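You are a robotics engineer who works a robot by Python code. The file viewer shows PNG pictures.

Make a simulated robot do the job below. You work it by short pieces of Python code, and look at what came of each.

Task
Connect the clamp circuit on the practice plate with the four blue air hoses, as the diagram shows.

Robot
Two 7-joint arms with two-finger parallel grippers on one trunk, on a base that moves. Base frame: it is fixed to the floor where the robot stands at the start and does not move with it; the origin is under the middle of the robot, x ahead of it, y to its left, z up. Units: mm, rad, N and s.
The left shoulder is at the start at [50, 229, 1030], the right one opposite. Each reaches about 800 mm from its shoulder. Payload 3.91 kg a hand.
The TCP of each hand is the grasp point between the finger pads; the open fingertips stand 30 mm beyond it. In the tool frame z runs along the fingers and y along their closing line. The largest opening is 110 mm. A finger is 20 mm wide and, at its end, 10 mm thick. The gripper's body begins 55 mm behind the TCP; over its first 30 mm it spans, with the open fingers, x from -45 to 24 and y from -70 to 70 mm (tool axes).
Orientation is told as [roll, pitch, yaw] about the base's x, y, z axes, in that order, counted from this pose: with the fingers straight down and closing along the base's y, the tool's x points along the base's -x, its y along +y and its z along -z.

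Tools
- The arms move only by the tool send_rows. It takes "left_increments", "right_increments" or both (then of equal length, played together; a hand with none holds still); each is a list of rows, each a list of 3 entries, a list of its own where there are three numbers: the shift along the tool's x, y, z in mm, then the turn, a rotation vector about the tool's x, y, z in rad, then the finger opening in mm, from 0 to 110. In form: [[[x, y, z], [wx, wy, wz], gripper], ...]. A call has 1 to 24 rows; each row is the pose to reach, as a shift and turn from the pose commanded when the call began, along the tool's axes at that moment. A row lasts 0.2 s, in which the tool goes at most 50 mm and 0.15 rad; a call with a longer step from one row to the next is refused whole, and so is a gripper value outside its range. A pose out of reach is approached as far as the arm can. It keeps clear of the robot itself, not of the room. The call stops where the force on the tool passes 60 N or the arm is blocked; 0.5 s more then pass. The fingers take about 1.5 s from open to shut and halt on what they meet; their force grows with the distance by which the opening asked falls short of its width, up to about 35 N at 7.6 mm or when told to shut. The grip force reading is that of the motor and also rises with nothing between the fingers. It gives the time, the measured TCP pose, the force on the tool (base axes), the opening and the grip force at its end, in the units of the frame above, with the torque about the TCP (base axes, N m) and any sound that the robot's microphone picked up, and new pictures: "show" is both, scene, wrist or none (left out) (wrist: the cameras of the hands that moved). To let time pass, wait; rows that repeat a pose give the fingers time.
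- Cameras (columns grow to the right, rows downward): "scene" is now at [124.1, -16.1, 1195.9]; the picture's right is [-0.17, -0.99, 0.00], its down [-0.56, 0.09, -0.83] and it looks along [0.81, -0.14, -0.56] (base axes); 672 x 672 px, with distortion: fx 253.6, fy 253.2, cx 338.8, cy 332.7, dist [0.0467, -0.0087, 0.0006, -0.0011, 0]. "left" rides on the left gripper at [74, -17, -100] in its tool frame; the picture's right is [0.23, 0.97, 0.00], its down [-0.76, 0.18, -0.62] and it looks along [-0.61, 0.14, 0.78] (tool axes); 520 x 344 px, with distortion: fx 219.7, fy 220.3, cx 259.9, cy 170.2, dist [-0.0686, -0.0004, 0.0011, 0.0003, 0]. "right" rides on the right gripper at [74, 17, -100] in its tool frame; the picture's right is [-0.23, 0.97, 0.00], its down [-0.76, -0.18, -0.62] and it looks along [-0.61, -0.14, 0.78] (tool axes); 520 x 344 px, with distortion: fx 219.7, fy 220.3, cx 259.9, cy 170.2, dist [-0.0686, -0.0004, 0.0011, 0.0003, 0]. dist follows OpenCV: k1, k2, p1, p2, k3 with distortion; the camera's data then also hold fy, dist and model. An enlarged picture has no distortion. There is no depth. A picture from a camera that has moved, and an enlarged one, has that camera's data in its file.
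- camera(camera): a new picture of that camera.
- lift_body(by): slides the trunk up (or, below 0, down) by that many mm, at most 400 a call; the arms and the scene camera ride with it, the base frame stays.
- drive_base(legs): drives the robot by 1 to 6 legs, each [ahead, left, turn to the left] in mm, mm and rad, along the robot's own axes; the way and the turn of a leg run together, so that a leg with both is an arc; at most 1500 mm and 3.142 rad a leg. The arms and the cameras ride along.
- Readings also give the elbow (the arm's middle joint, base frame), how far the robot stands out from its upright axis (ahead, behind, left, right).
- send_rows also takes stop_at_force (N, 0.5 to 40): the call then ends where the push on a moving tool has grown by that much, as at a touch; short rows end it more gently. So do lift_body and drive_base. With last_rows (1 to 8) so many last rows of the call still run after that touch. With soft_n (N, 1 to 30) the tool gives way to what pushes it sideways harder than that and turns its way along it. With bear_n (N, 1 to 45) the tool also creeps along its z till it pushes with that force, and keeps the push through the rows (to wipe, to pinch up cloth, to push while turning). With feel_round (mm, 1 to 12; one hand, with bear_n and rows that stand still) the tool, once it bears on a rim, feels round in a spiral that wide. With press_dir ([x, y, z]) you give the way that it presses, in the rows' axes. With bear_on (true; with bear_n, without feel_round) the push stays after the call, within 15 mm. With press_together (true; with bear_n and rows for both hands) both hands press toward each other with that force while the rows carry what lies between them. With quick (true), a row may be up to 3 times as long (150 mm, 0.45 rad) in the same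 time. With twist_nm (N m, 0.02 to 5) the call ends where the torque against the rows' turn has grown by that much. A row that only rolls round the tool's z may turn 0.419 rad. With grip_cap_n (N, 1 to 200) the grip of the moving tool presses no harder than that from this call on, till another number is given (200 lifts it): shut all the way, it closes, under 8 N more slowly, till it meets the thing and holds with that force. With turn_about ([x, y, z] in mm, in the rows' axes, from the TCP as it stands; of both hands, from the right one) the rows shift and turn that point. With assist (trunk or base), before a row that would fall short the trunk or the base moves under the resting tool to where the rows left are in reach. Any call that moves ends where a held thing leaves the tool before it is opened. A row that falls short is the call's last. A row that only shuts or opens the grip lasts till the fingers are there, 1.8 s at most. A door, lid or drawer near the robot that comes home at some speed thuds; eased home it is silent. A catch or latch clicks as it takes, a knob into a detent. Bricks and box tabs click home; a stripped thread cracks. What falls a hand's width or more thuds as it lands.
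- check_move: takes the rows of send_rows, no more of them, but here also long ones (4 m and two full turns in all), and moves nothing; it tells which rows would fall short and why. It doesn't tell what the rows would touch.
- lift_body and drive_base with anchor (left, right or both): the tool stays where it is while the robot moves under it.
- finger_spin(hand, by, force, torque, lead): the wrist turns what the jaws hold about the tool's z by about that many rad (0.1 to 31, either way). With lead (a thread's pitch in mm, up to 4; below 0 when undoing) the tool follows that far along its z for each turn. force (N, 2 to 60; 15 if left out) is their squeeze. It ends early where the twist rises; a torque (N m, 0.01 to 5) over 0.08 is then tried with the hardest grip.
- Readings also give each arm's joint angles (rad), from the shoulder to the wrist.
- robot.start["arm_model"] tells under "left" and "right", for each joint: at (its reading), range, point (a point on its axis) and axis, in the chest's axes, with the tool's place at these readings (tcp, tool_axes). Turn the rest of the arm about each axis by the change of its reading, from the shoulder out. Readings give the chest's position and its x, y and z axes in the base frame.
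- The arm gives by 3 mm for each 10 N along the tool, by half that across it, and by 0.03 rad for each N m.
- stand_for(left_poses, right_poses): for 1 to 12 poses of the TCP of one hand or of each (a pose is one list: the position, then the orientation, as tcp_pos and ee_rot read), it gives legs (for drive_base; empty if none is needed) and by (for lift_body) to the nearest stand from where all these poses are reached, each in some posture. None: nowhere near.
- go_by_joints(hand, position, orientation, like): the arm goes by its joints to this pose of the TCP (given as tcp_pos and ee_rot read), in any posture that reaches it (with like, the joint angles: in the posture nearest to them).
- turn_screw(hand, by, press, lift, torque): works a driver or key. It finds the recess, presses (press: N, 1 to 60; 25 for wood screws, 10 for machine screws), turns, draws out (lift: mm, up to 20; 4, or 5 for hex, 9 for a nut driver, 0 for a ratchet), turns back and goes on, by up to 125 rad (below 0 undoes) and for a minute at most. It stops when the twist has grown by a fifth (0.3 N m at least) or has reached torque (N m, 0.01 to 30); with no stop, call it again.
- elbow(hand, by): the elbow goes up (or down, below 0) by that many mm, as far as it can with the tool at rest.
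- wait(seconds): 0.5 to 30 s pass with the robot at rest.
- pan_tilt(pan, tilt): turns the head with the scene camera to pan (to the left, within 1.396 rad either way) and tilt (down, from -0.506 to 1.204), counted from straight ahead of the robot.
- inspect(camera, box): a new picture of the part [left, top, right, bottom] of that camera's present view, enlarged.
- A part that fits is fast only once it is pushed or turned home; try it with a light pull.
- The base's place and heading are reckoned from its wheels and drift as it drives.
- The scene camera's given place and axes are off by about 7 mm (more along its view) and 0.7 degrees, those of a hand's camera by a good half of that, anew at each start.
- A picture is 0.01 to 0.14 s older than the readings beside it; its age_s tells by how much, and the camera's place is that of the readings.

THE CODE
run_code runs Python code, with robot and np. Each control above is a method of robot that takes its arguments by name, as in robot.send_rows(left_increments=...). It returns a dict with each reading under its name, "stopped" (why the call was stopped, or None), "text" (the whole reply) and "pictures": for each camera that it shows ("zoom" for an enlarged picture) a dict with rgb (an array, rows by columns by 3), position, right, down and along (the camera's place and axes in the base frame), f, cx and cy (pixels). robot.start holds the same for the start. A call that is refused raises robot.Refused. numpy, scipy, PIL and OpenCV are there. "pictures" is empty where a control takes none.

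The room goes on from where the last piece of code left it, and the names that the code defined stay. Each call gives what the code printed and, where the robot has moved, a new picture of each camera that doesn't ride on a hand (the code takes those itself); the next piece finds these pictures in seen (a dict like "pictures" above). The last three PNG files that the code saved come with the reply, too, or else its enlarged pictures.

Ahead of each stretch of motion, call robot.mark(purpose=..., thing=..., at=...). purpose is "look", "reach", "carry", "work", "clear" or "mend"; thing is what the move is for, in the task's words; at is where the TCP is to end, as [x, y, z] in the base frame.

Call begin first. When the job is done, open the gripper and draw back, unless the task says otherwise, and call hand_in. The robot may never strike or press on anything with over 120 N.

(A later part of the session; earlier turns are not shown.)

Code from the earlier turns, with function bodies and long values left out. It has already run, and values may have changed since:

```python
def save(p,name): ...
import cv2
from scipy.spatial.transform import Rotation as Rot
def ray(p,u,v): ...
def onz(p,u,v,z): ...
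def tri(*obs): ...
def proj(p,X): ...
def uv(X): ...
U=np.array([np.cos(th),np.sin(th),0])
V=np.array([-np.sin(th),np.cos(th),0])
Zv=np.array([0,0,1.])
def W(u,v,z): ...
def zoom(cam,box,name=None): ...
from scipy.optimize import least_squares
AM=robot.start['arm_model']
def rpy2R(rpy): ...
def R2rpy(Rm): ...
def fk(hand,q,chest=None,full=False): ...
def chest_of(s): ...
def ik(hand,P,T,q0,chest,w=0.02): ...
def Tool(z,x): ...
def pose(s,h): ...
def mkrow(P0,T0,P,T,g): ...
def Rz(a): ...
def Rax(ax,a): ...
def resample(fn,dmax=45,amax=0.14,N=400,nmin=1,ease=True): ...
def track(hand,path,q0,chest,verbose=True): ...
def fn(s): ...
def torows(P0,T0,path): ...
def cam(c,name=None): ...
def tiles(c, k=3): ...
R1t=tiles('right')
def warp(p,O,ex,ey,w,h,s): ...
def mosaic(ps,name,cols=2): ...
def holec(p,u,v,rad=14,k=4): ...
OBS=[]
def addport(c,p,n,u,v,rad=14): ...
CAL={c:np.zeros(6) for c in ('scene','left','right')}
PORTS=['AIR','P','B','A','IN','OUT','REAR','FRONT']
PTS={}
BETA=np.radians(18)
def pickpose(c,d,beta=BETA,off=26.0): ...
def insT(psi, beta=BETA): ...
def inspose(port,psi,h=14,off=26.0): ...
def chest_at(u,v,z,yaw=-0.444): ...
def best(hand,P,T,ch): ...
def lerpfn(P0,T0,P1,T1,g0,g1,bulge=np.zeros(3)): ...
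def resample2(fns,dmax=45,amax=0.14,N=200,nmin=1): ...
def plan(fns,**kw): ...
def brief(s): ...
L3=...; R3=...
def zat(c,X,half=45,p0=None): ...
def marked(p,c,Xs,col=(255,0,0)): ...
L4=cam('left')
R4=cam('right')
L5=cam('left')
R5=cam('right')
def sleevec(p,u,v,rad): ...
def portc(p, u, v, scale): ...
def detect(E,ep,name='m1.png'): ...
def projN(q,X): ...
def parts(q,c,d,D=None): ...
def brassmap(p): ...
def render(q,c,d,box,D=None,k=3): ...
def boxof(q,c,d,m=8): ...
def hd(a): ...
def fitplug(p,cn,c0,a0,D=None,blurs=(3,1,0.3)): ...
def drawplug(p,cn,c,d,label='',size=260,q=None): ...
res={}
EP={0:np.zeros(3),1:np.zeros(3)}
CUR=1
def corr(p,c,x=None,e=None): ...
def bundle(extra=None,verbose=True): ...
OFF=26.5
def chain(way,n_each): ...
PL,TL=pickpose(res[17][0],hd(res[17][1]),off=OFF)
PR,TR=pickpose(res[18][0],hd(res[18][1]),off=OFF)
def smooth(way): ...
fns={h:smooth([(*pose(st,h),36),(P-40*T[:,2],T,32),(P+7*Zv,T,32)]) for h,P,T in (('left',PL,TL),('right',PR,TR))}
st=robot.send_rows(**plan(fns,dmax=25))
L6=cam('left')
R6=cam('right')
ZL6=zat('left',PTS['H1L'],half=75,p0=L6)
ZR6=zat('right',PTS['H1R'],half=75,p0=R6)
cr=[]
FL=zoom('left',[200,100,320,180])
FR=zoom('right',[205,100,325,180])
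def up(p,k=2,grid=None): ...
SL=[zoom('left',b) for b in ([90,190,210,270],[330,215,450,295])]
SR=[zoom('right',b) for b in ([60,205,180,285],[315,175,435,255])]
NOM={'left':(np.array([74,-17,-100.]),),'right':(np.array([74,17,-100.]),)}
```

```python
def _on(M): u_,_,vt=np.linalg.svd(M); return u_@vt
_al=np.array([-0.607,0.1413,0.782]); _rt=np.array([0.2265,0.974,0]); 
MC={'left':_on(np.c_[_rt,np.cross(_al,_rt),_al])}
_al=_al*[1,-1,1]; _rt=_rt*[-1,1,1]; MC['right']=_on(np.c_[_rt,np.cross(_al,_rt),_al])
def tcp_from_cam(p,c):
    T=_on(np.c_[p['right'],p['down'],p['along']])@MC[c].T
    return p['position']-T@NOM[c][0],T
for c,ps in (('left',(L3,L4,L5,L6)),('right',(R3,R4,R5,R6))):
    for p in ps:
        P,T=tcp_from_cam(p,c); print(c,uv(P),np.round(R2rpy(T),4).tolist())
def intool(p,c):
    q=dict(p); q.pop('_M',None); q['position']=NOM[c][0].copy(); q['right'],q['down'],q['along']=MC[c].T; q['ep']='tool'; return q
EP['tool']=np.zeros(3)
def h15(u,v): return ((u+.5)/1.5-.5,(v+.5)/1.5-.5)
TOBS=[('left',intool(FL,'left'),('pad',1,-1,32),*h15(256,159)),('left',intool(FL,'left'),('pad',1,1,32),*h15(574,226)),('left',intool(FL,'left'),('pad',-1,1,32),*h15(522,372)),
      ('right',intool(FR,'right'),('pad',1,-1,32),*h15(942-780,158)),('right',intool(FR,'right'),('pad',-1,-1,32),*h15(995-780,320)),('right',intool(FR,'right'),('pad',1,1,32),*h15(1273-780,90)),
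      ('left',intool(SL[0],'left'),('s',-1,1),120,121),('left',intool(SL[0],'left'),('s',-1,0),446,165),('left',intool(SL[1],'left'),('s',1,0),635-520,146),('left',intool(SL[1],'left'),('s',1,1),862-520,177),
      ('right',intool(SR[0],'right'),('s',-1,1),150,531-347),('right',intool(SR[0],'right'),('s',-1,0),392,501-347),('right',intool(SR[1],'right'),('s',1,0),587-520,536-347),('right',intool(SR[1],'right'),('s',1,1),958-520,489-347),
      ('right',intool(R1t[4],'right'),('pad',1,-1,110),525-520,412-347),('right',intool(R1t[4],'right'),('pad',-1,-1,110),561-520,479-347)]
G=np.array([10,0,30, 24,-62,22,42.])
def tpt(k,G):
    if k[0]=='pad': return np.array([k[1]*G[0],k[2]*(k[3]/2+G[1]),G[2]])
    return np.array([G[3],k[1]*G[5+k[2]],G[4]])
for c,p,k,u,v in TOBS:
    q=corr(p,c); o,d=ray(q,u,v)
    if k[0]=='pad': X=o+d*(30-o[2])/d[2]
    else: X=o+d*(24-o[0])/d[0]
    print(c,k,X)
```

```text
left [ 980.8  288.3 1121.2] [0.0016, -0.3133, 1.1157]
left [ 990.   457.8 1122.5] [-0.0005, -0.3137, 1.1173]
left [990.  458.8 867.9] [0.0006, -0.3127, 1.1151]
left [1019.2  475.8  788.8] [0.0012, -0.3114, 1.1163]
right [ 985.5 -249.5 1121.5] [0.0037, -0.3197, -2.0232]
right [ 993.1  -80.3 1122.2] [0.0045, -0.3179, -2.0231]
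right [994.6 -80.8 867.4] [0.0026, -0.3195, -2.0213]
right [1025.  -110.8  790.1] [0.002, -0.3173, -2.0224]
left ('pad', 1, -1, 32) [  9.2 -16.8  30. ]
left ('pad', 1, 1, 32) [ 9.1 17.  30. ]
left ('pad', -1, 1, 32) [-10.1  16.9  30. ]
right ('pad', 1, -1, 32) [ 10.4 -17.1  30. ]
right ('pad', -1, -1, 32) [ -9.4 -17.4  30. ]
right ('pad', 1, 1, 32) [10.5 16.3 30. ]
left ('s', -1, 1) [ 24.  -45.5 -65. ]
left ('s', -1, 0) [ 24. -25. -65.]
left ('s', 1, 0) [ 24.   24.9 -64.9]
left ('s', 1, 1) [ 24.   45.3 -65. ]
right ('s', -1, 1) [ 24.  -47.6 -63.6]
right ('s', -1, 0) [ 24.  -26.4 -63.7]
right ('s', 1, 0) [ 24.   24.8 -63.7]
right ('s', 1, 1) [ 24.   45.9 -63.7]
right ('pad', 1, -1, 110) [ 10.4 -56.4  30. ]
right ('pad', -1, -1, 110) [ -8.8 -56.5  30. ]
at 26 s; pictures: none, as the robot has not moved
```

```python
G=np.array([9.7,0.9,30,24,-65,25,45.5]); G0=G.copy()
def bundle(verbose=True):
    global G
    names=sorted({o[2] for o in OBS}); cams=['scene','left','right']; eps=[e for e in EP if e not in (CUR,'tool')]
    x0=np.r_[np.concatenate([CAL[c] for c in cams]),np.concatenate([PTS[n] for n in names]),np.concatenate([EP[e] for e in eps]),G]
    n0=18+3*len(names)
    def f(x):
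        C={c:x[6*i:6*i+6] for i,c in enumerate(cams)}; Pn={n:x[18+3*i:21+3*i] for i,n in enumerate(names)}
        Ee={e:x[n0+3*i:n0+3*i+3] for i,e in enumerate(eps)}; Ee[CUR]=np.zeros(3); r=[]; g=x[-7:]
        for c,p,n,u,v,s in OBS:
            q=corr(p,c,C[c],Ee[p['ep']]); dist=np.linalg.norm(Pn[n]-q['position']); s2=np.sqrt(s*s+(p['f']*0.0012)**2+(p['f']*0.6/dist)**2)
            r+=list((proj(q,Pn[n])-[u,v])/s2)
        for c,p,k,u,v in TOBS: r+=list((proj(corr(p,c,C[c]),tpt(k,g))-[u,v])/(1.5 if k[0]=='pad' else 1.0))
        r+=list((g-G0)/[0.4,0.5,0.3,1,3,3,3])
        for c in cams:
            sc=1 if c=='scene' else 0.6
            r+=list(C[c][:3]/(np.array([4,4,10])*sc))+list(C[c][3:]/(0.009*sc))
        for e in eps: r+=list(Ee[e]/[6,6,0.012])
        hs=[n for n in names if n[0]=='H']; zm=np.mean([Pn[n][2] for n in hs]); r+=[(Pn[n][2]-zm)/0.3 for n in hs]
        zp=np.mean([Pn[n][2] for n in PORTS]); r+=[(Pn[n][2]-zp)/0.3 for n in PORTS]
        return np.array(r)
    s=least_squares(f,x0,x_scale=np.r_[np.tile([1,1,1,.002,.002,.002],3),np.ones(3*len(names)),np.tile([1,1,.002],len(eps)),np.ones(7)],loss='soft_l1',f_scale=2,max_nfev=15)
    x=s.x; G=x[-7:]
    for i,c in enumerate(cams): CAL[c]=x[6*i:6*i+6]
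    for i,n in enumerate(names): PTS[n]=x[18+3*i:21+3*i]
    for i,e in enumerate(eps): EP[e]=x[n0+3*i:n0+3*i+3]
    EP[CUR]=np.zeros(3)
    sd=np.sqrt(np.diag(np.linalg.pinv(s.jac.T@s.jac)))
    if verbose:
        for i,c in enumerate(cams): print(c,CAL[c][:3],np.degrees(CAL[c][3:]).round(2).tolist(),sd[6*i:6*i+3])
        print({e:(EP[e][:2].round(1).tolist(),float(round(np.degrees(EP[e][2]),2))) for e in eps},G)
        for i,n in enumerate(names):
            if n in PORTS or n[0]=='H': print(n,uv(PTS[n]),sd[18+3*i:21+3*i])
        r=f(x)[:2*len(OBS+TOBS)].reshape(-1,2); print('rms',np.sqrt((r**2).mean()),[(o[0],o[2],o[1]['ep'],rr.round(1).tolist()) for o,rr in zip(OBS+TOBS,r) if np.abs(rr).max()>2])
for c,p,i,n in (('left',ZL6,17,'H1L'),('right',ZR6,18,'H1R')):
    cc,aa,e=fitplug(p,c,*res[i],blurs=(2,1,.3)); p['ep']=1; OBS.append((c,p,n,*proj(corr(p,c),cc),1.5))
bundle()
def fit3(p,cn,c0,d0,free=(0,1,2,3,4),blurs=(1,.3),D=None):
    # plug pose in the tool frame, from its brass parts; x = shift (3), tilt (2)
    q=corr(intool(p,cn),cn); Bm=brassmap(p); free=list(free); x=np.zeros(len(free))
    ey=np.array([0,1.,0]); ex=np.cross(ey,d0)
    def ps(x):
        y=np.zeros(5); y[free]=x; d=d0+(y[3]*ex+y[4]*ey)/20; return c0+y[:3],d/np.linalg.norm(d)
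    for b in blurs:
        box,sc=boxof(q,*ps(x),m=3+2*b); x0,y0,x1,y1=box; s=max(.7,b*sc); Bc=cv2.GaussianBlur(Bm[y0:y1,x0:x1],(0,0),s)
        def f(x): return (cv2.GaussianBlur(render(q,*ps(x),box,D),(0,0),s)-Bc).ravel()
        def jac(x):
            h=max(0.15,b*0.3); return np.array([(f(x+h*e)-f(x-h*e))/(2*h) for e in np.eye(len(x))]).T
        r=least_squares(f,x,jac,max_nfev=15); x=r.x
    return (*ps(x),2*r.cost/max(1,(Bc**2).sum()))
D0=np.array([-np.cos(BETA),0,np.sin(BETA)])
for c,p,n in (('left',ZL6,'H1L'),('right',ZR6,'H1R')):
    P,T=pose(st,c); P2,T2=tcp_from_cam(p,c); Pm=(P+P2)/2
    q=corr(intool(p,c),c); u,v=[o[3:5] for o in OBS if o[1] is p][0]; o,d=ray(q,u,v)
    dn=T.T@(-Zv); hh=Pm[2]-PTS[n][2]; X=o+d*(hh-o@dn)/(d@dn)
    print(c,uv(Pm),'plug in tool',X,'world offset',uv(T@X),'free fit',fit3(p,c,X,D0,free=(0,1,2,4)))
```

```text
scene [  1.5  -0.3 -18.4] [0.03, -0.01, -0.33] [1.  1.2 0.5]
left [-0.4 -1.9 -2.2] [-0.02, -0.24, 0.16] [0.1 0.2 0.4]
right [1.8 1.5 4.2] [-0.8, -0.1, -0.64] [0.1 0.2 0.4]
{0: ([0.1, -0.7], -0.08)} [  9.7   0.8  30.   24.  -64.4  25.2  45.9]
A [895.5 -24.5 813. ] [0.5 0.3 0.6]
AIR [896.2 181.1 813. ] [0.6 0.5 0.6]
B [895.5  31.  813. ] [0.5 0.5 0.6]
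FRONT [ 893.6 -387.3  813. ] [0.6 0.6 0.6]
H1L [1021.3  484.   757.5] [0.5 0.6 0.6]
H1R [1025.1 -119.9  757.4] [0.5 0.6 0.6]
H2L [812.  473.1 757.4] [0.5 0.5 0.6]
H2R [ 780.5 -130.5  757.4] [0.5 0.4 0.6]
H3L [701.3 361.9 757.4] [0.8 0.7 0.6]
H3R [ 702.6 -242.   757.4] [0.6 0.5 0.6]
H4L [639.5 607.4 757.4] [0.8 0.8 0.6]
IN [ 894.8 -113.2  813. ] [0.4 0.4 0.6]
OUT [ 894.5 -185.2  813. ] [0.5 0.5 0.6]
P [895.8  86.  813. ] [0.6 0.5 0.6]
REAR [ 894.1 -271.3  813. ] [0.5 0.5 0.6]
rms 0.45815800126232653 []
left [1018.8  475.2  788.9] plug in tool [ 2.5 -1.9 32.2] world offset [  1.9   7.5 -31.4] free fit (array([ 1.8, -1.7, 33.6]), array([-1. ,  0. ,  0.3]), np.float32(0.060008414))
right [1024.8 -110.9  789.7] plug in tool [ 3.3 -0.1 32.9] world offset [ -0.1  -7.2 -32.3] free fit (array([ 2.8, -0.2, 33.9]), array([-1. ,  0. ,  0.3]), np.float32(0.012825753))
at 26 s; pictures: none, as the robot has not moved
```

```python
def wrow(h,dw,g,dR=np.eye(3),s=None):
    P,T=pose(s or st,h); return mkrow(P,T,P+dw,dR@T,g)
dl=W(1.9,-0.7,-6.6); dr=W(-0.1,1.0,-7.2)
st=robot.send_rows(left_increments=[wrow('left',dl*0.7,26),wrow('left',dl,22),wrow('left',dl,0)],right_increments=[wrow('right',dr*0.7,26),wrow('right',dr,22),wrow('right',dr,0)]); brief(st)
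def grip_look(name='m1.png',hands=('left','right')):
    out={}; cr=[]
    for c in hands:
        p=zoom(c,[200,95,320,175] if c=='left' else [205,95,325,175]); out[c]=p
        cc,d,e=fit3(p,c,np.array([0,0,OFF]),D0,free=(0,1,2,4),blurs=(2,1,.3))
        with np.printoptions(precision=2): print(c,'centre',cc,'dir',d,'tip',cc+26*d,round(float(e),3))
        cr.append(drawplug(p,c,cc,d,c,500,q=corr(intool(p,c),c)))
    mosaic(cr,name); return out
g1=grip_look()
```

```text
t 26.9 stopped None chest [ 392.8  153.3 1028.1]
  left [1022.1  473.5  783.4] [-0.001, -0.313, 1.125] F [-1.2  0.4 -0.4] M [0.04, -0.02, -0.02] w 12.6 g 34.5 q [1.433, 0.382, -1.484, 0.696, 1.164, -1.592, 1.887] elb [730.7 485.3 988.1]
  right [1024.9 -109.5  781.3] [-0.001, -0.319, -2.021] F [-0.4  0.5  0.9] M [0.03, -0.01, -0.02] w 12.6 g 35.5 q [1.45, 0.342, -1.55, 0.749, -1.925, 1.607, -1.141] elb [ 746.9 -156.8  993.5]
  > left joints allow a turn about the tool's z of: [4.887, -1.047]
  > right joints allow a turn about the tool's z of: [4.189, -1.745]
left centre [-0.62  0.61 29.66] dir [-0.95  0.03  0.31] tip [-25.34   1.26  37.69] 0.207
right centre [-1.8  -0.87 29.12] dir [-0.95 -0.04  0.31] tip [-26.51  -1.82  37.15] 0.155
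at 27 s; pictures: scene, m1.png
```

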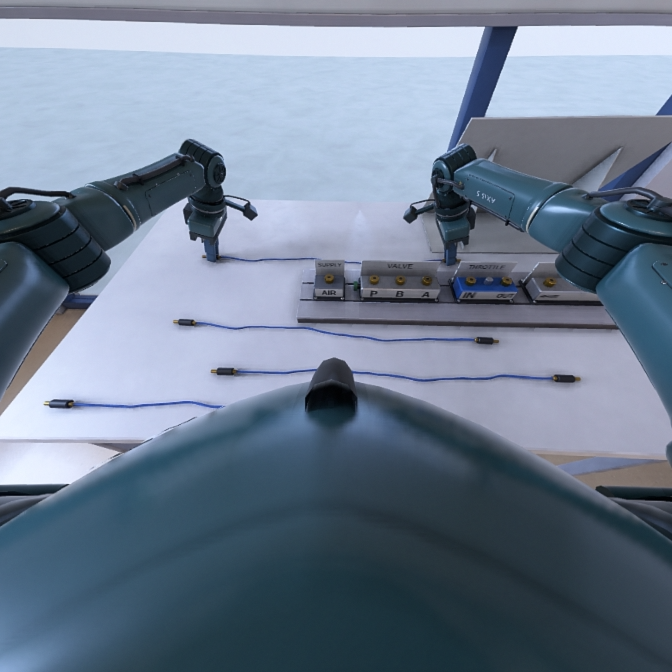

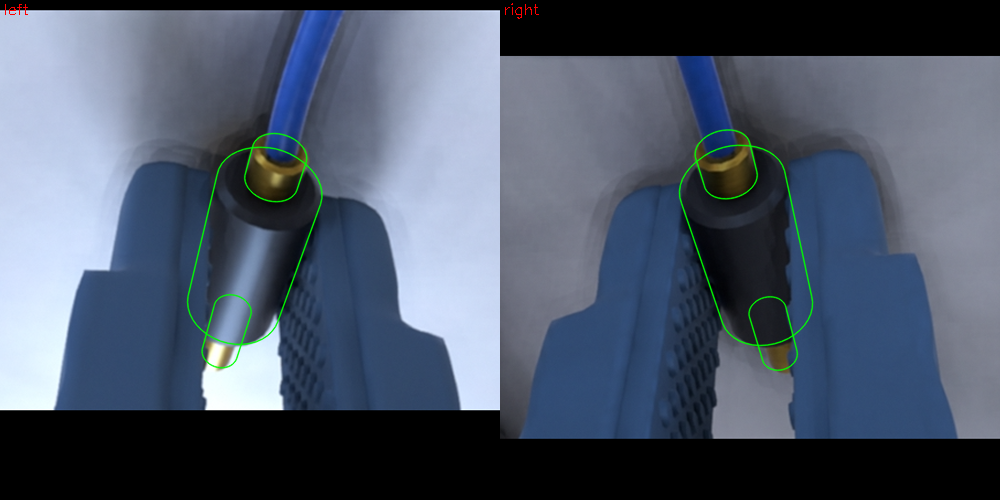

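```python
def handpts(h,g=14):
    pts=[]
    def box(x,y,z,n=3):
        for a in np.linspace(*x,n):
            for b in np.linspace(*y,n+2):
                for c in np.linspace(*z,n): pts.append((a,b,c,0))
    for s in (1,-1):
        box((-10,10),(s*g/2,s*(g/2+10)),(10,30),2); box((-11,11),(s*g/2,s*(g/2+18)),(-55,10),3)
    box((-45,24),(-70,70),(-85,-55)); box((-50,45),(-70,70),(-135,-85))
    pts.append((0,0,-190,65)); pts.append((85,17*(1 if h=='right' else -1),-110,32))
    return np.array(pts,float)
def sdbox(p,lo,hi):
    d=np.maximum(np.array(lo)-p,p-np.array(hi)); return np.linalg.norm(np.maximum(d,0),axis=1)+np.minimum(d.max(1),0)
def clear(h,fn,n=30,show=True):
    B=np.c_[U,V,Zv]; best={}
    for s in np.linspace(0,1,n):
        P,T,g=fn(s); hp=handpts(h,max(g,14)); X=(P+hp[:,:3]@T.T)@B; r=hp[:,3]
        e=np.array([0.524,0,-0.852]); nn=np.array([0.852,0,0.524]); Y=np.c_[(X-[1105,0,1016])@e,X[:,1],(X-[1105,0,1016])@nn]
        ds=dict(board=sdbox(Y,[0,-505,-5],[315,-82,0]),gusset=sdbox(X,[1070,-165,750],[1260,-140,960]),table=sdbox(X,[590,-530,720],[1320,700,750]),
                plate=sdbox(X,[821,-480,750],[975,246,769]),blocks=sdbox(X,[868,-420,769],[925,215,804]),signs=sdbox(X,[922,-410,769],[927,215,834]))
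        for k,d in ds.items():
            m=(d-r).min()
            if k not in best or m<best[k][0]: best[k]=(round(float(m),1),round(float(s),2))
    if show: print(h,best)
    return best
def slerpT(T0,T1,s): return Rot.from_rotvec(Rot.from_matrix(T1@T0.T).as_rotvec()*s).as_matrix()@T0
fns={}
for h,sg,v1 in (('left',-1,385),('right',1,-45)):
    P0,T0=pose(st,h); Ti=insT(sg*np.radians(35))
    fns[h]=smooth([(P0,T0,0),(P0+W(-3,sg*8,45),slerpT(T0,Ti,0.06),0),(W(975,v1,905),slerpT(T0,Ti,0.5),0)])
    clear(h,fns[h])
a_=plan(fns,dmax=30,amax=0.12); c=robot.check_move(**a_); print(c['text'],len(a_['left_increments']))
if c['text'].strip()=='every row is in reach':
    robot.mark(purpose='carry',thing='blue air hose for AIR to P',at=W(975,-45,905).tolist())
    st=robot.send_rows(**a_,show='wrist'); brief(st); mosaic([st['pictures']['left'],st['pictures']['right']],'m1.png')
    zoom('scene',[170,90,510,430],'z1.png')
```

```text
left {'board': (414.6, 0.69), 'gusset': (467.0, 0.59), 'table': (1.8, 0.0), 'plate': (128.1, 0.0), 'blocks': (161.2, 0.0), 'signs': (153.1, 0.0)}
right {'board': (22.1, 0.24), 'gusset': (1.7, 0.55), 'table': (-0.3, 0.0), 'plate': (24.9, 0.0), 'blocks': (37.1, 0.0), 'signs': (27.6, 0.07)}
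every row is in reach 10
t 29.5 stopped None chest [ 392.9  153.4 1027.2]
  left [975.4 386.3 905.4] [-0.221, 0.463, 1.497] F [-0.9  0.2 -0.5] M [-0.02, -0.01, 0.02] w 12.6 g 35.0 q [1.375, 0.817, -1.134, 1.506, 1.463, -1.344, 2.628] elb [660.4 601.9 992.1]
  right [974.8 -45.3 905.8] [0.221, 0.463, -2.402] F [ 0.3  0.6 -1.6] M [0.0, 0.04, 0.01] w 12.6 g 34.7 q [1.396, 0.813, -1.173, 1.56, -1.695, 1.328, -0.421] elb [ 675.9 -283.8  994.7]
  > left joints allow a turn about the tool's z of: [5.585, -0.349]
  > right joints allow a turn about the tool's z of: [3.491, -2.443]
at 30 s; pictures: scene, m1.png, z1.png
```

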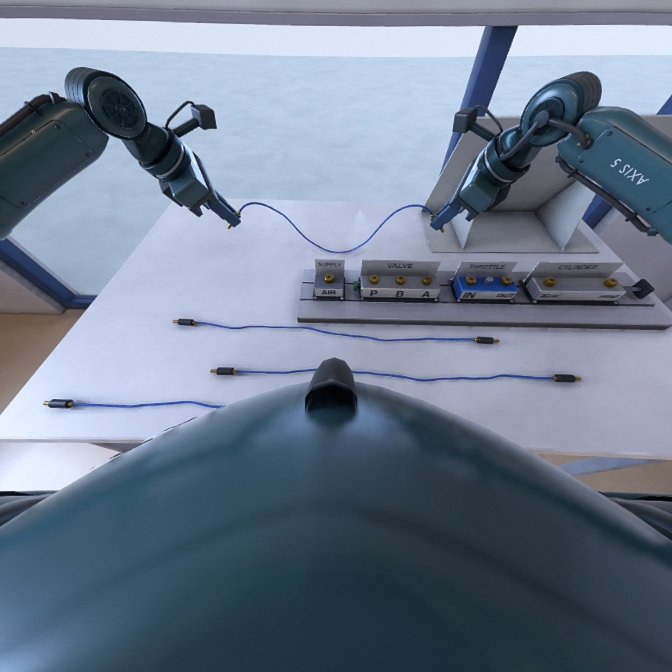

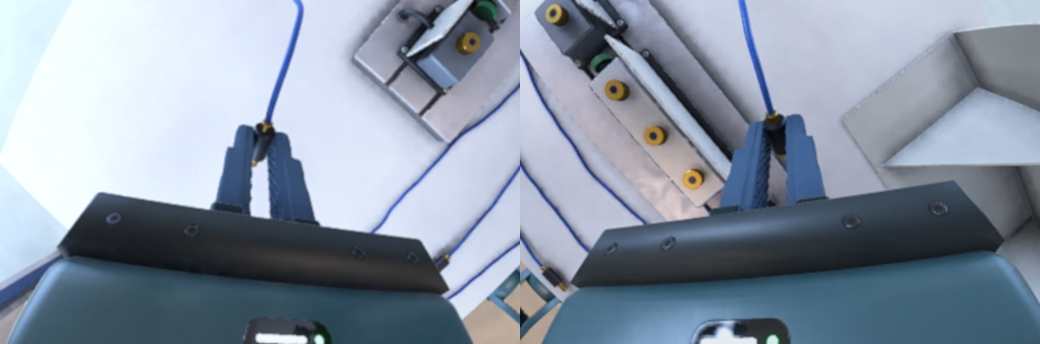

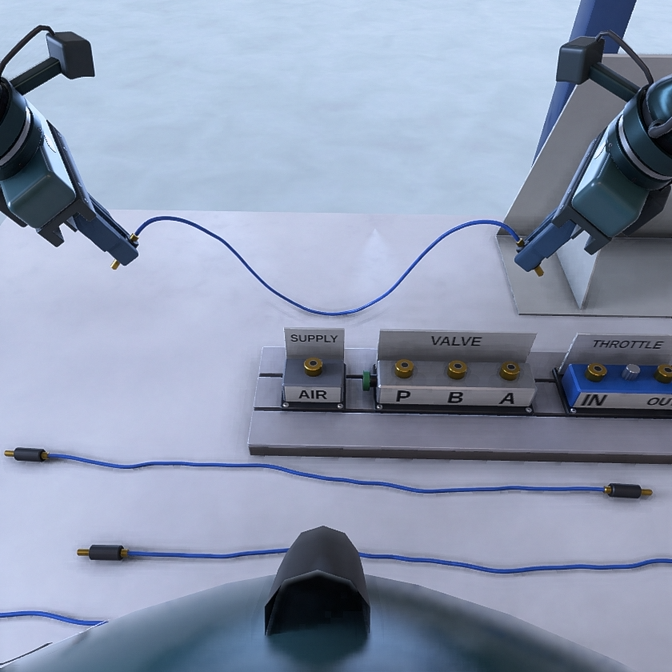

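```python
L7=cam('left'); R7=cam('right')
E3=[('left','AIR',zat('left',PTS['AIR'],p0=L7))]+[('right',n,zat('right',PTS[n],p0=R7)) for n in ('AIR','P','B','A')]
PSI={'left':-np.radians(35),'right':np.radians(35)}
TIP={'left':np.array([-24.7,0,34.6]),'right':np.array([-24.7,0,34.6])}
def tippose(h,X,T=None):
    T=insT(PSI[h]) if T is None else T
    return X-T@TIP[h],T
fns={}
for h,sg,port in (('left',-1,'AIR'),('right',1,'P')):
    P0,T0=pose(st,h); Ti=insT(PSI[h]); X=PTS[port]
    Tm=slerpT(T0,Ti,0.75)
    fns[h]=smooth([(P0,T0,0),(*tippose(h,X+W(85,-sg*35,52),Tm),0),(*tippose(h,X+W(15,-sg*4,42)),0),(*tippose(h,X+W(0,0,12)),0)])
    clear(h,fns[h])
def gap(fns,n=20):
    from scipy.spatial.distance import cdist
    m=1e9
    for s in np.linspace(0,1,n):
        X=[]
        for h in ('left','right'):
            P,T,g=fns[h](s); hp=handpts(h,max(g,14)); X.append((P+hp[:,:3]@T.T,hp[:,3]))
        m=min(m,(cdist(X[0][0],X[1][0])-X[0][1][:,None]-X[1][1][None]).min())
    return m
print('gap',gap(fns))
a_=plan(fns,dmax=25,amax=0.11); c=robot.check_move(**a_); print(c['text'],len(a_['left_increments']))
```

```text
left {'board': (318.0, 0.59), 'gusset': (339.2, 0.62), 'table': (83.4, 1.0), 'plate': (64.4, 1.0), 'blocks': (36.4, 1.0), 'signs': (17.2, 1.0)}
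right {'board': (82.5, 0.0), 'gusset': (68.4, 0.0), 'table': (83.4, 1.0), 'plate': (64.4, 1.0), 'blocks': (30.2, 1.0), 'signs': (17.5, 1.0)}
gap 59.95099446933141
every row is in reach 13
at 30 s; pictures: scene, 168_zoom.png, 169_zoom.png, 170_zoom.png
```

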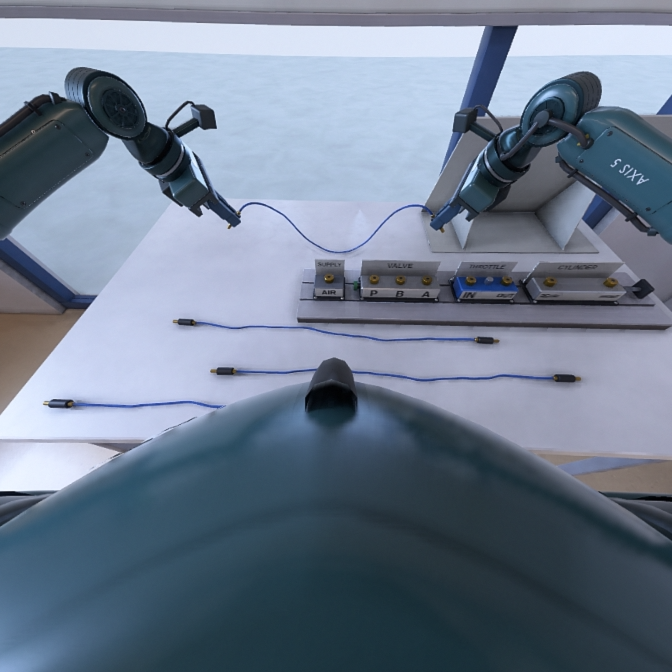

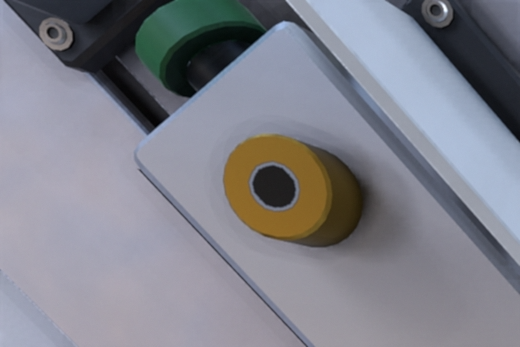

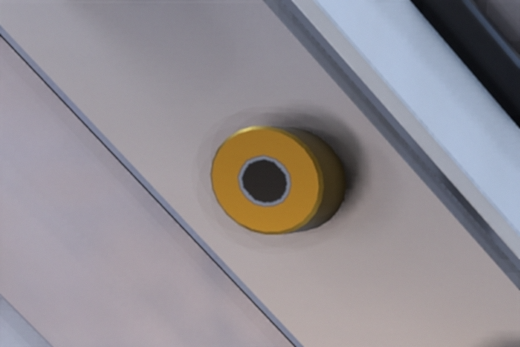

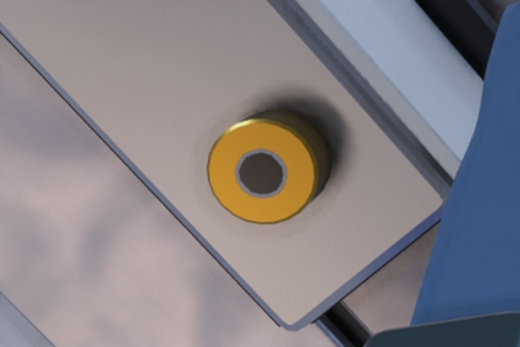

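```python
SIDE={'left':-7.0,'right':7.0}
fns={}
for h,sg,port in (('left',-1,'AIR'),('right',1,'P')):
    P0,T0=pose(st,h); Ti=insT(PSI[h]); X=PTS[port]+SIDE[h]*Ti[:,1]
    Tm=slerpT(T0,Ti,0.75)
    fns[h]=smooth([(P0,T0,0),(*tippose(h,X+W(85,-sg*35,52),Tm),0),(*tippose(h,X+W(15,-sg*4,42)),0),(*tippose(h,X+W(0,0,12)),0)])
    clear(h,fns[h])
a_=plan(fns,dmax=25,amax=0.11); c=robot.check_move(**a_); print(c['text'],gap(fns))
if c['text'].strip()=='every row is in reach':
    robot.mark(purpose='carry',thing='blue air hose for AIR to P',at=fns['left'](1)[0].tolist())
    st=robot.send_rows(**a_,show='wrist'); brief(st); mosaic([st['pictures']['left'],st['pictures']['right']],'m1.png')
    ZS8=zoom('scene',[295,205,410,320],'z1.png')
    ZL8=zoom('left',[200,105,320,195]); ZR8=zoom('right',[210,105,330,195])
    mosaic([up(ZL8,1.5),up(ZR8,1.5)],'m2.png')
```

```text
left {'board': (320.8, 0.59), 'gusset': (343.1, 0.62), 'table': (83.4, 1.0), 'plate': (64.4, 1.0), 'blocks': (36.4, 1.0), 'signs': (13.5, 1.0)}
right {'board': (82.5, 0.0), 'gusset': (68.4, 0.0), 'table': (83.4, 1.0), 'plate': (64.4, 1.0), 'blocks': (29.5, 1.0), 'signs': (13.9, 1.0)}
every row is in reach 71.41894098916579
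t 32.2 stopped stopped in row 9 (left hand): the arm was blocked; the commanded pose is now the measured one chest [ 391.6  151.8 1026. ]
  left [969.9 235.9 905.9] [-0.205, 1.062, 1.789] F [-0.7 -0.6 -0.3] M [0.04, 0.03, 0.01] w 12.6 g 34.7 q [0.689, 0.291, -0.41, 1.834, 0.7, -1.232, 3.0] elb [644.3 467.  805.2]
  right [957.2  40.1 902. ] [0.165, 1.12, -2.759] F [-0.3 -0.  -0.4] M [-0.02, -0.02, -0.02] w 12.6 g 35.3 q [1.049, 0.86, -1.056, 1.937, -2.293, 0.726, 0.405] elb [ 643.6 -299.   927.2]
  > left joints allow a turn about the tool's z of: [6.283, -0.524]
  > right joints allow a turn about the tool's z of: [3.665, -4.538]
  > the left forearm leant on something, up to 47 N
  > stops so far: 1
  > stopped in row 9 (left hand): the arm was blocked; the commanded pose is now the measured one
at 33 s; pictures: scene, m1.png, z1.png, m2.png
```

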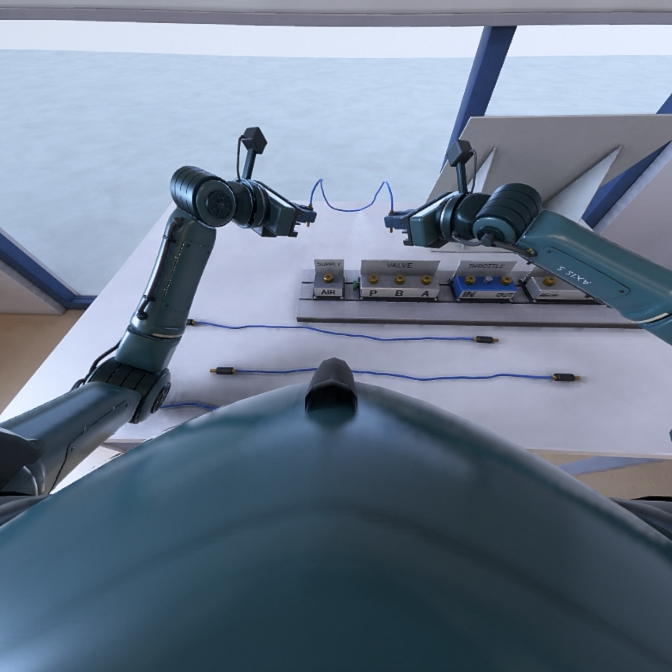

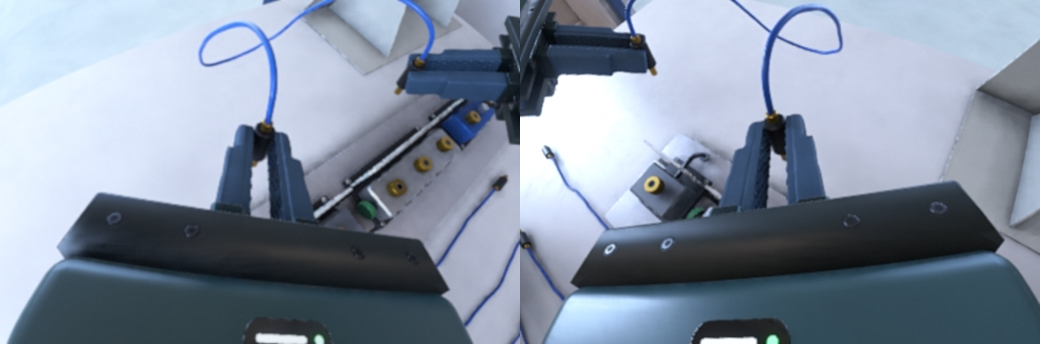

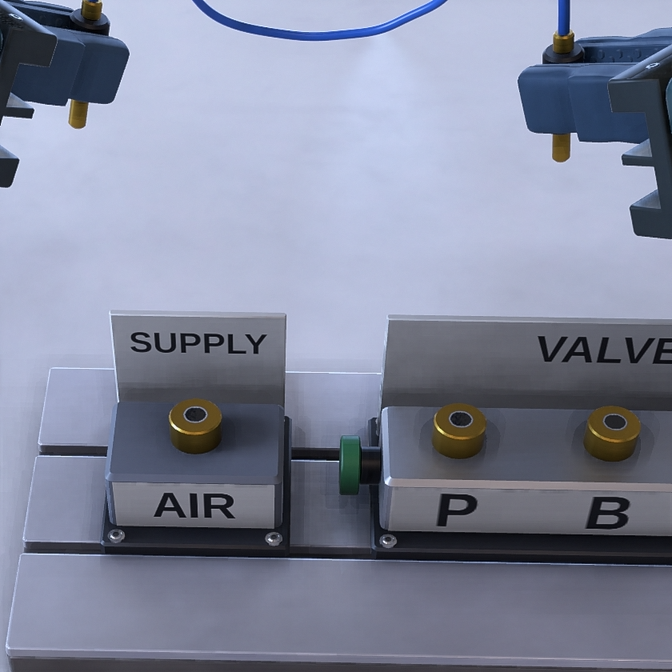

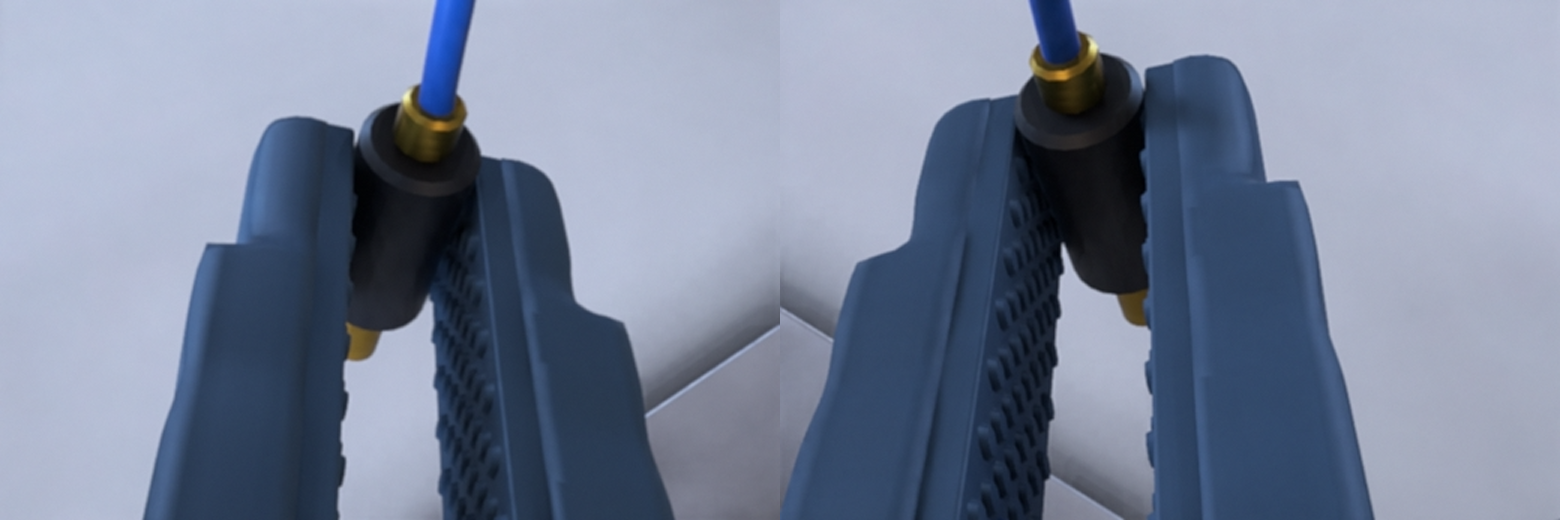

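```python
def ikz(hand,P,T,q0,chest,zel,lim=True):
    rg=np.array(AM[hand]['range']); 
    def f(q):
        p,t,pts=fk(hand,q,chest,True)
        return np.r_[(p-P)/20,Rot.from_matrix(t@T.T).as_rotvec()*5,(pts[3][2]-zel)/100,0.005*(q-q0)]
    q0=np.array(q0,float); s=least_squares(f,q0,max_nfev=60)
    p,t,pts=fk(hand,s.x,chest,True)
    return s.x,np.linalg.norm(p-P),uv(pts[3])
for su,sv,sz in ((392,153,1050),(300,153,1050),(240,153,1050),(300,100,1050),(240,100,1050)):
    ch=chest_at(su,sv,sz,st['robot x, y, heading'][2])
    for psi in (35,50,65):
        out=[]
        for h,sg,port,q0 in (('left',-1,'AIR',[1.1,0.9,-1.1,1.8,2.2,-0.7,2.2]),('right',1,'P',[1.1,0.9,-1.1,1.8,-1.0,0.7,-0.8])):
            q,e,el=ikz(h,*tippose(h,PTS[port],insT(sg*np.radians(psi))),q0,ch,940); out.append(f'{np.round(q,2).tolist()} {e:.0f} {el.round(0)}')
        print(su,sv,sz,psi,' | '.join(out))
```

```text
392 153 1050 35 [1.09, 0.76, -1.55, 2.11, 3.05, 0.76, 1.36] 0 [645. 586. 940.] | [0.97, 0.94, -1.43, 2.18, -0.08, -0.67, -1.84] 0 [ 617. -310.  940.]
392 153 1050 50 [1.04, 0.84, -1.44, 2.02, 3.43, 0.36, 0.91] 0 [626. 604. 940.] | [0.9, 1.0, -1.28, 2.06, -2.65, 0.29, 0.67] 0 [ 600. -322.  940.]
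392 153 1050 65 [1.03, 0.84, -1.36, 1.85, 1.77, -0.28, 2.51] 0 [626. 604. 940.] | [0.91, 0.98, -1.22, 1.89, -1.16, 0.34, -0.86] 0 [ 605. -319.  940.]
300 153 1050 35 [1.13, 0.64, -1.47, 1.77, 3.24, 0.53, 1.2] 0 [578. 558. 940.] | [1.05, 0.8, -1.38, 1.84, 0.14, -0.48, -2.01] 0 [ 560. -280.  940.]
300 153 1050 50 [1.11, 0.68, -1.39, 1.64, 0.97, -0.23, 3.39] 0 [570. 567. 940.] | [1.04, 0.82, -1.3, 1.7, -1.89, 0.23, -0.06] 0 [ 555. -286.  940.]
300 153 1050 65 [1.12, 0.64, -1.33, 1.44, 2.22, -0.44, 2.06] 0 [578. 557. 940.] | [1.06, 0.78, -1.26, 1.48, -0.86, 0.49, -1.16] 0 [ 566. -274.  940.]
240 153 1050 35 [1.15, 0.53, -1.42, 1.51, 3.42, 0.39, 1.01] 0 [537. 529. 940.] | [1.1, 0.69, -1.36, 1.58, -2.79, 0.35, 0.92] 0 [ 525. -252.  940.]
240 153 1050 50 [1.14, 0.54, -1.35, 1.35, 1.66, -0.25, 2.68] 0 [535. 531. 940.] | [1.1, 0.69, -1.29, 1.41, -1.32, 0.27, -0.64] 0 [ 525. -252.  940.]
240 153 1050 65 [1.16, 0.47, -1.28, 1.08, 2.34, -0.6, 1.88] 0 [547. 510. 940.] | [1.12, 0.6, -1.23, 1.14, -0.77, 0.65, -1.29] 0 [ 540. -231.  940.]
300 100 1050 35 [1.07, 0.78, -1.39, 1.8, 3.33, 0.43, 1.07] 0 [548. 538. 940.] | [1.12, 0.66, -1.47, 1.8, 0.06, -0.58, -1.9] 0 [ 590. -298.  940.]
300 100 1050 50 [1.05, 0.79, -1.31, 1.65, 1.47, -0.23, 2.86] 0 [544. 542. 940.] | [1.1, 0.7, -1.39, 1.68, -2.37, 0.25, 0.45] 0 [ 582. -309.  940.]
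300 100 1050 65 [1.07, 0.74, -1.27, 1.43, 2.32, -0.54, 1.94] 0 [557. 529. 940.] | [1.1, 0.67, -1.33, 1.48, -0.98, 0.4, -1.01] 0 [ 588. -302.  940.]
240 100 1050 35 [1.11, 0.66, -1.36, 1.54, 3.59, 0.32, 0.81] 0 [514. 509. 940.] | [1.15, 0.56, -1.42, 1.54, 0.22, -0.43, -2.07] 0 [ 547. -271.  940.]
240 100 1050 50 [1.11, 0.65, -1.3, 1.36, 1.96, -0.31, 2.36] 0 [516. 506. 940.] | [1.14, 0.58, -1.35, 1.39, -1.67, 0.23, -0.26] 0 [ 545. -276.  940.]
240 100 1050 65 [1.13, 0.55, -1.23, 1.07, 2.39, -0.7, 1.81] 0 [533. 482. 940.] | [1.15, 0.51, -1.28, 1.14, -0.82, 0.55, -1.22] 0 [ 555. -258.  940.]
at 33 s; pictures: none, as the robot has not moved
```

```python
def sim(h,fn,q0,ch,n=24,show=4):
    q=np.array(q0,float); out=[]
    for s in np.linspace(0,1,n+1)[1:]:
        P,T,g=fn(s); q,e1,e2=ik(h,P,T,q,ch); el=uv(fk(h,q,ch,True)[2][3]); out.append(np.r_[q,e1,e2,el])
    out=np.array(out)
    if show:
        for o in out[show-1::show]: print('   ',o[:7].round(2).tolist(),o[7].round(1),o[8].round(2),o[9:].round(0))
    print('  ',h,'min elbow z',out[:,11].min().round(0),'max err',out[:,7].max().round(1),out[:,8].max().round(2),'end',out[-1,:7].round(2).tolist(),out[-1,9:].round(0))
    return out
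o=sim('left',fns['left'],[1.375,0.817,-1.134,1.506,1.463,-1.344,2.628],chest_of(st))
c0,A0=chest_of(st)
for dz in (130,180):
  for back in (0,70):
    for psi in (35,50):
        print(dz,back,psi)
        for h,sg,port in (('left',-1,'AIR'),('right',1,'P')):
            P0,T0=pose(st,h); Ti=insT(sg*np.radians(psi)); X=PTS[port]; d=W(-back,0,dz)
            fn=smooth([(P0+d,T0,0),(*tippose(h,X+W(10,0,45),Ti),0),(*tippose(h,X+W(0,0,-12),Ti),0)])
            sim(h,fn,st[h+'_joint angles'],(c0+d,A0),n=12,show=0)
```

```text
[1.28, 0.79, -1.1, 1.65, 1.35, -1.11, 2.92] 0.0 0.0 [659. 592. 970.]
    [0.86, 0.49, -0.58, 1.76, 0.93, -1.25, 3.0] 0.0 0.0 [658. 522. 859.]
    [0.68, 0.27, -0.41, 1.83, 0.69, -1.24, 3.0] 0.0 0.0 [641. 460. 805.]
    [0.48, 0.12, -0.31, 1.99, 0.51, -1.2, 3.0] 0.0 0.0 [596. 414. 761.]
    [0.3, 0.04, -0.31, 2.15, 0.4, -1.17, 3.0] 0.0 0.0 [548. 392. 736.]
    [0.2, 0.06, -0.33, 2.16, 0.38, -1.09, 2.98] 0.0 0.0 [518. 395. 727.]
   left min elbow z 727.0 max err 0.0 0.0 end [0.2, 0.06, -0.33, 2.16, 0.38, -1.09, 2.98] [518. 395. 727.]
130 0 35
   left min elbow z 852.0 max err 0.0 0.0 end [0.02, 0.2, -0.46, 1.85, 0.42, -0.53, 2.91] [463. 436. 852.]
   right min elbow z 882.0 max err 0.0 0.0 end [0.1, 0.51, -0.6, 1.9, -2.86, 0.42, 0.21] [ 491. -217.  882.]
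130 0 50
   left min elbow z 870.0 max err 0.0 0.0 end [0.16, 0.36, -0.51, 1.76, 1.04, -0.57, 2.47] [501. 484. 870.]
   right min elbow z 969.0 max err 0.0 0.0 end [0.54, 0.83, -1.13, 1.79, -2.55, 0.11, 0.28] [ 571. -291.  969.]
130 70 35
   left min elbow z 865.0 max err 0.0 0.0 end [0.25, 0.2, -0.5, 1.61, 0.54, -0.49, 2.88] [461. 435. 865.]
   right min elbow z 912.0 max err 0.0 0.0 end [0.41, 0.56, -0.82, 1.66, -2.86, 0.33, 0.41] [ 498. -226.  912.]
130 70 50
   left min elbow z 878.0 max err 0.0 0.0 end [0.34, 0.25, -0.47, 1.48, 1.18, -0.63, 2.29] [486. 452. 878.]
   right min elbow z 1015.0 max err 0.0 0.0 end [0.94, 0.75, -1.52, 1.53, -2.04, -0.07, 0.01] [ 573. -270. 1015.]
180 0 35
   left min elbow z 903.0 max err 0.0 0.0 end [0.03, 0.24, -0.52, 1.69, 0.47, -0.36, 2.89] [465. 445. 904.]
   right min elbow z 926.0 max err 0.0 0.0 end [0.07, 0.48, -0.63, 1.75, -2.86, 0.27, 0.15] [ 485. -207.  926.]
180 0 50
   left min elbow z 920.0 max err 0.0 0.0 end [0.16, 0.36, -0.57, 1.6, 1.24, -0.45, 2.24] [501. 483. 920.]
   right min elbow z 1004.0 max err 0.0 0.0 end [0.52, 0.77, -1.18, 1.64, -2.57, -0.01, 0.24] [ 572. -276. 1004.]
180 70 35
   left min elbow z 917.0 max err 0.0 0.0 end [0.26, 0.22, -0.58, 1.45, 0.63, -0.32, 2.82] [463. 440. 917.]
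   right min elbow z 949.0 max err 0.0 0.0 end [0.36, 0.49, -0.81, 1.51, -2.86, 0.2, 0.34] [ 490. -208.  949.]
180 70 50
   left min elbow z 924.0 max err 0.0 0.0 end [0.33, 0.21, -0.46, 1.32, 1.35, -0.57, 2.02] [482. 440. 924.]
   right min elbow z 1050.0 max err 0.0 0.0 end [0.91, 0.68, -1.61, 1.37, -2.17, -0.2, 0.13] [ 579. -251. 1050.]
at 33 s; pictures: none, as the robot has not moved
```

```python
robot.mark(purpose='mend',thing='left elbow off the table',at=(pose(st,'left')[0]+150*Zv).tolist())
st=robot.lift_body(by=150); brief(st)
PSI={'left':-np.radians(45),'right':np.radians(45)}
def go(fns,purpose=None,thing=None,minclear=5,dry=False,skip=(),send={},**kw):
    global st
    ok=True
    for h in fns:
        b=clear(h,fns[h],show=False); bad={k:v for k,v in b.items() if v[0]<minclear and k not in skip}
        o=sim(h,fns[h],st[h+'_joint angles'],chest_of(st),n=16,show=0)
        if bad or ((o[:,11]<850)&(o[:,9]>510)).any() or o[:,7].max()>1.5: ok=False; print('NOT OK',h,bad)
    if len(fns)==2:
        g=gap(fns)
        if g<15: ok=False; print('gap',g)
    a=plan(fns,**kw); n=len(next(iter(a.values())))
    if n>24: print('too many rows',n); return False
    c=robot.check_move(**a)['text'].strip()
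    if c!='every row is in reach': ok=False
    print(c,n,'rows')
    if ok and not dry:
        if purpose: robot.mark(purpose=purpose,thing=thing,at=fns[next(iter(fns))](1)[0].tolist())
        st=robot.send_rows(**a,**send); brief(st)
    return ok
fns={}
for h,sg,port in (('left',-1,'AIR'),('right',1,'P')):
    P0,T0=pose(st,h); Ti=insT(PSI[h]); X=PTS[port]+SIDE[h]*Ti[:,1]
    fns[h]=smooth([(P0,T0,0),(*tippose(h,X+W(12,-sg*4,55)),0),(*tippose(h,X+W(0,0,12)),0)])
if go(fns,'carry','blue air hose for AIR to P',dmax=30,amax=0.1):
    L8=cam('left'); R8=cam('right'); mosaic([L8,R8],'m1.png')
    ZS8=zat('scene',(PTS['AIR']+PTS['P'])/2+15*Zv,half=56); save(ZS8,'z1.png')
    ZL8=zoom('left',[200,105,320,195]); ZR8=zoom('right',[210,105,330,195])
    mosaic([up(ZL8,1.5),up(ZR8,1.5)],'m2.png')
```

```text
t 35.0 stopped None chest [ 394.3  152.8 1174. ]
  left [ 970.7  236.9 1054.9] [-0.202, 1.061, 1.792] F [ 0.7  0.4 -0.4] M [0.02, 0.01, -0.04] w 12.6 g 35.3 q [0.691, 0.291, -0.41, 1.836, 0.702, -1.237, 3.0] elb [642.6 467.6 955.2]
  right [ 960.6   40.5 1052. ] [0.162, 1.118, -2.761] F [ 0.1  0.3 -0.1] M [0.01, -0.01, 0.0] w 12.6 g 34.7 q [1.051, 0.859, -1.052, 1.937, -2.286, 0.733, 0.401] elb [ 642.  -295.4 1077.3]
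  > the left forearm leant on something, up to 38 N
  > stops so far: 1
   left min elbow z 884.0 max err 0.0 0.0 end [0.13, 0.34, -0.5, 1.81, 0.83, -0.55, 2.66] [495. 479. 884.]
   right min elbow z 968.0 max err 0.0 0.0 end [0.42, 0.79, -0.97, 1.85, -2.77, 0.21, 0.43] [ 554. -283.  968.]
every row is in reach 9 rows
t 37.6 stopped None chest [ 392.3  152.3 1177.7]
  left [883.2 205.9 860.4] [-0.008, 1.25, 1.894] F [-0.1 -0.4  0.3] M [0.0, 0.04, 0.0] w 12.6 g 34.5 q [0.037, 0.101, -0.26, 1.799, 0.862, -0.756, 2.363] elb [471.5 407.2 869.3]
  right [881.5  64.2 861.8] [0.01, 1.252, -2.802] F [-0.6 -0.6 -0.8] M [0.03, -0.01, 0.04] w 12.6 g 35.4 q [0.325, 0.74, -0.843, 1.848, -2.524, 0.26, 0.112] elb [ 540.5 -272.2  955.3]
  > left joints allow a turn about the tool's z of: [6.283, -0.524]
  > right joints allow a turn about the tool's z of: [3.316, -3.491]
  > stops so far: 1
at 38 s; pictures: scene, m1.png, z1.png, m2.png
```

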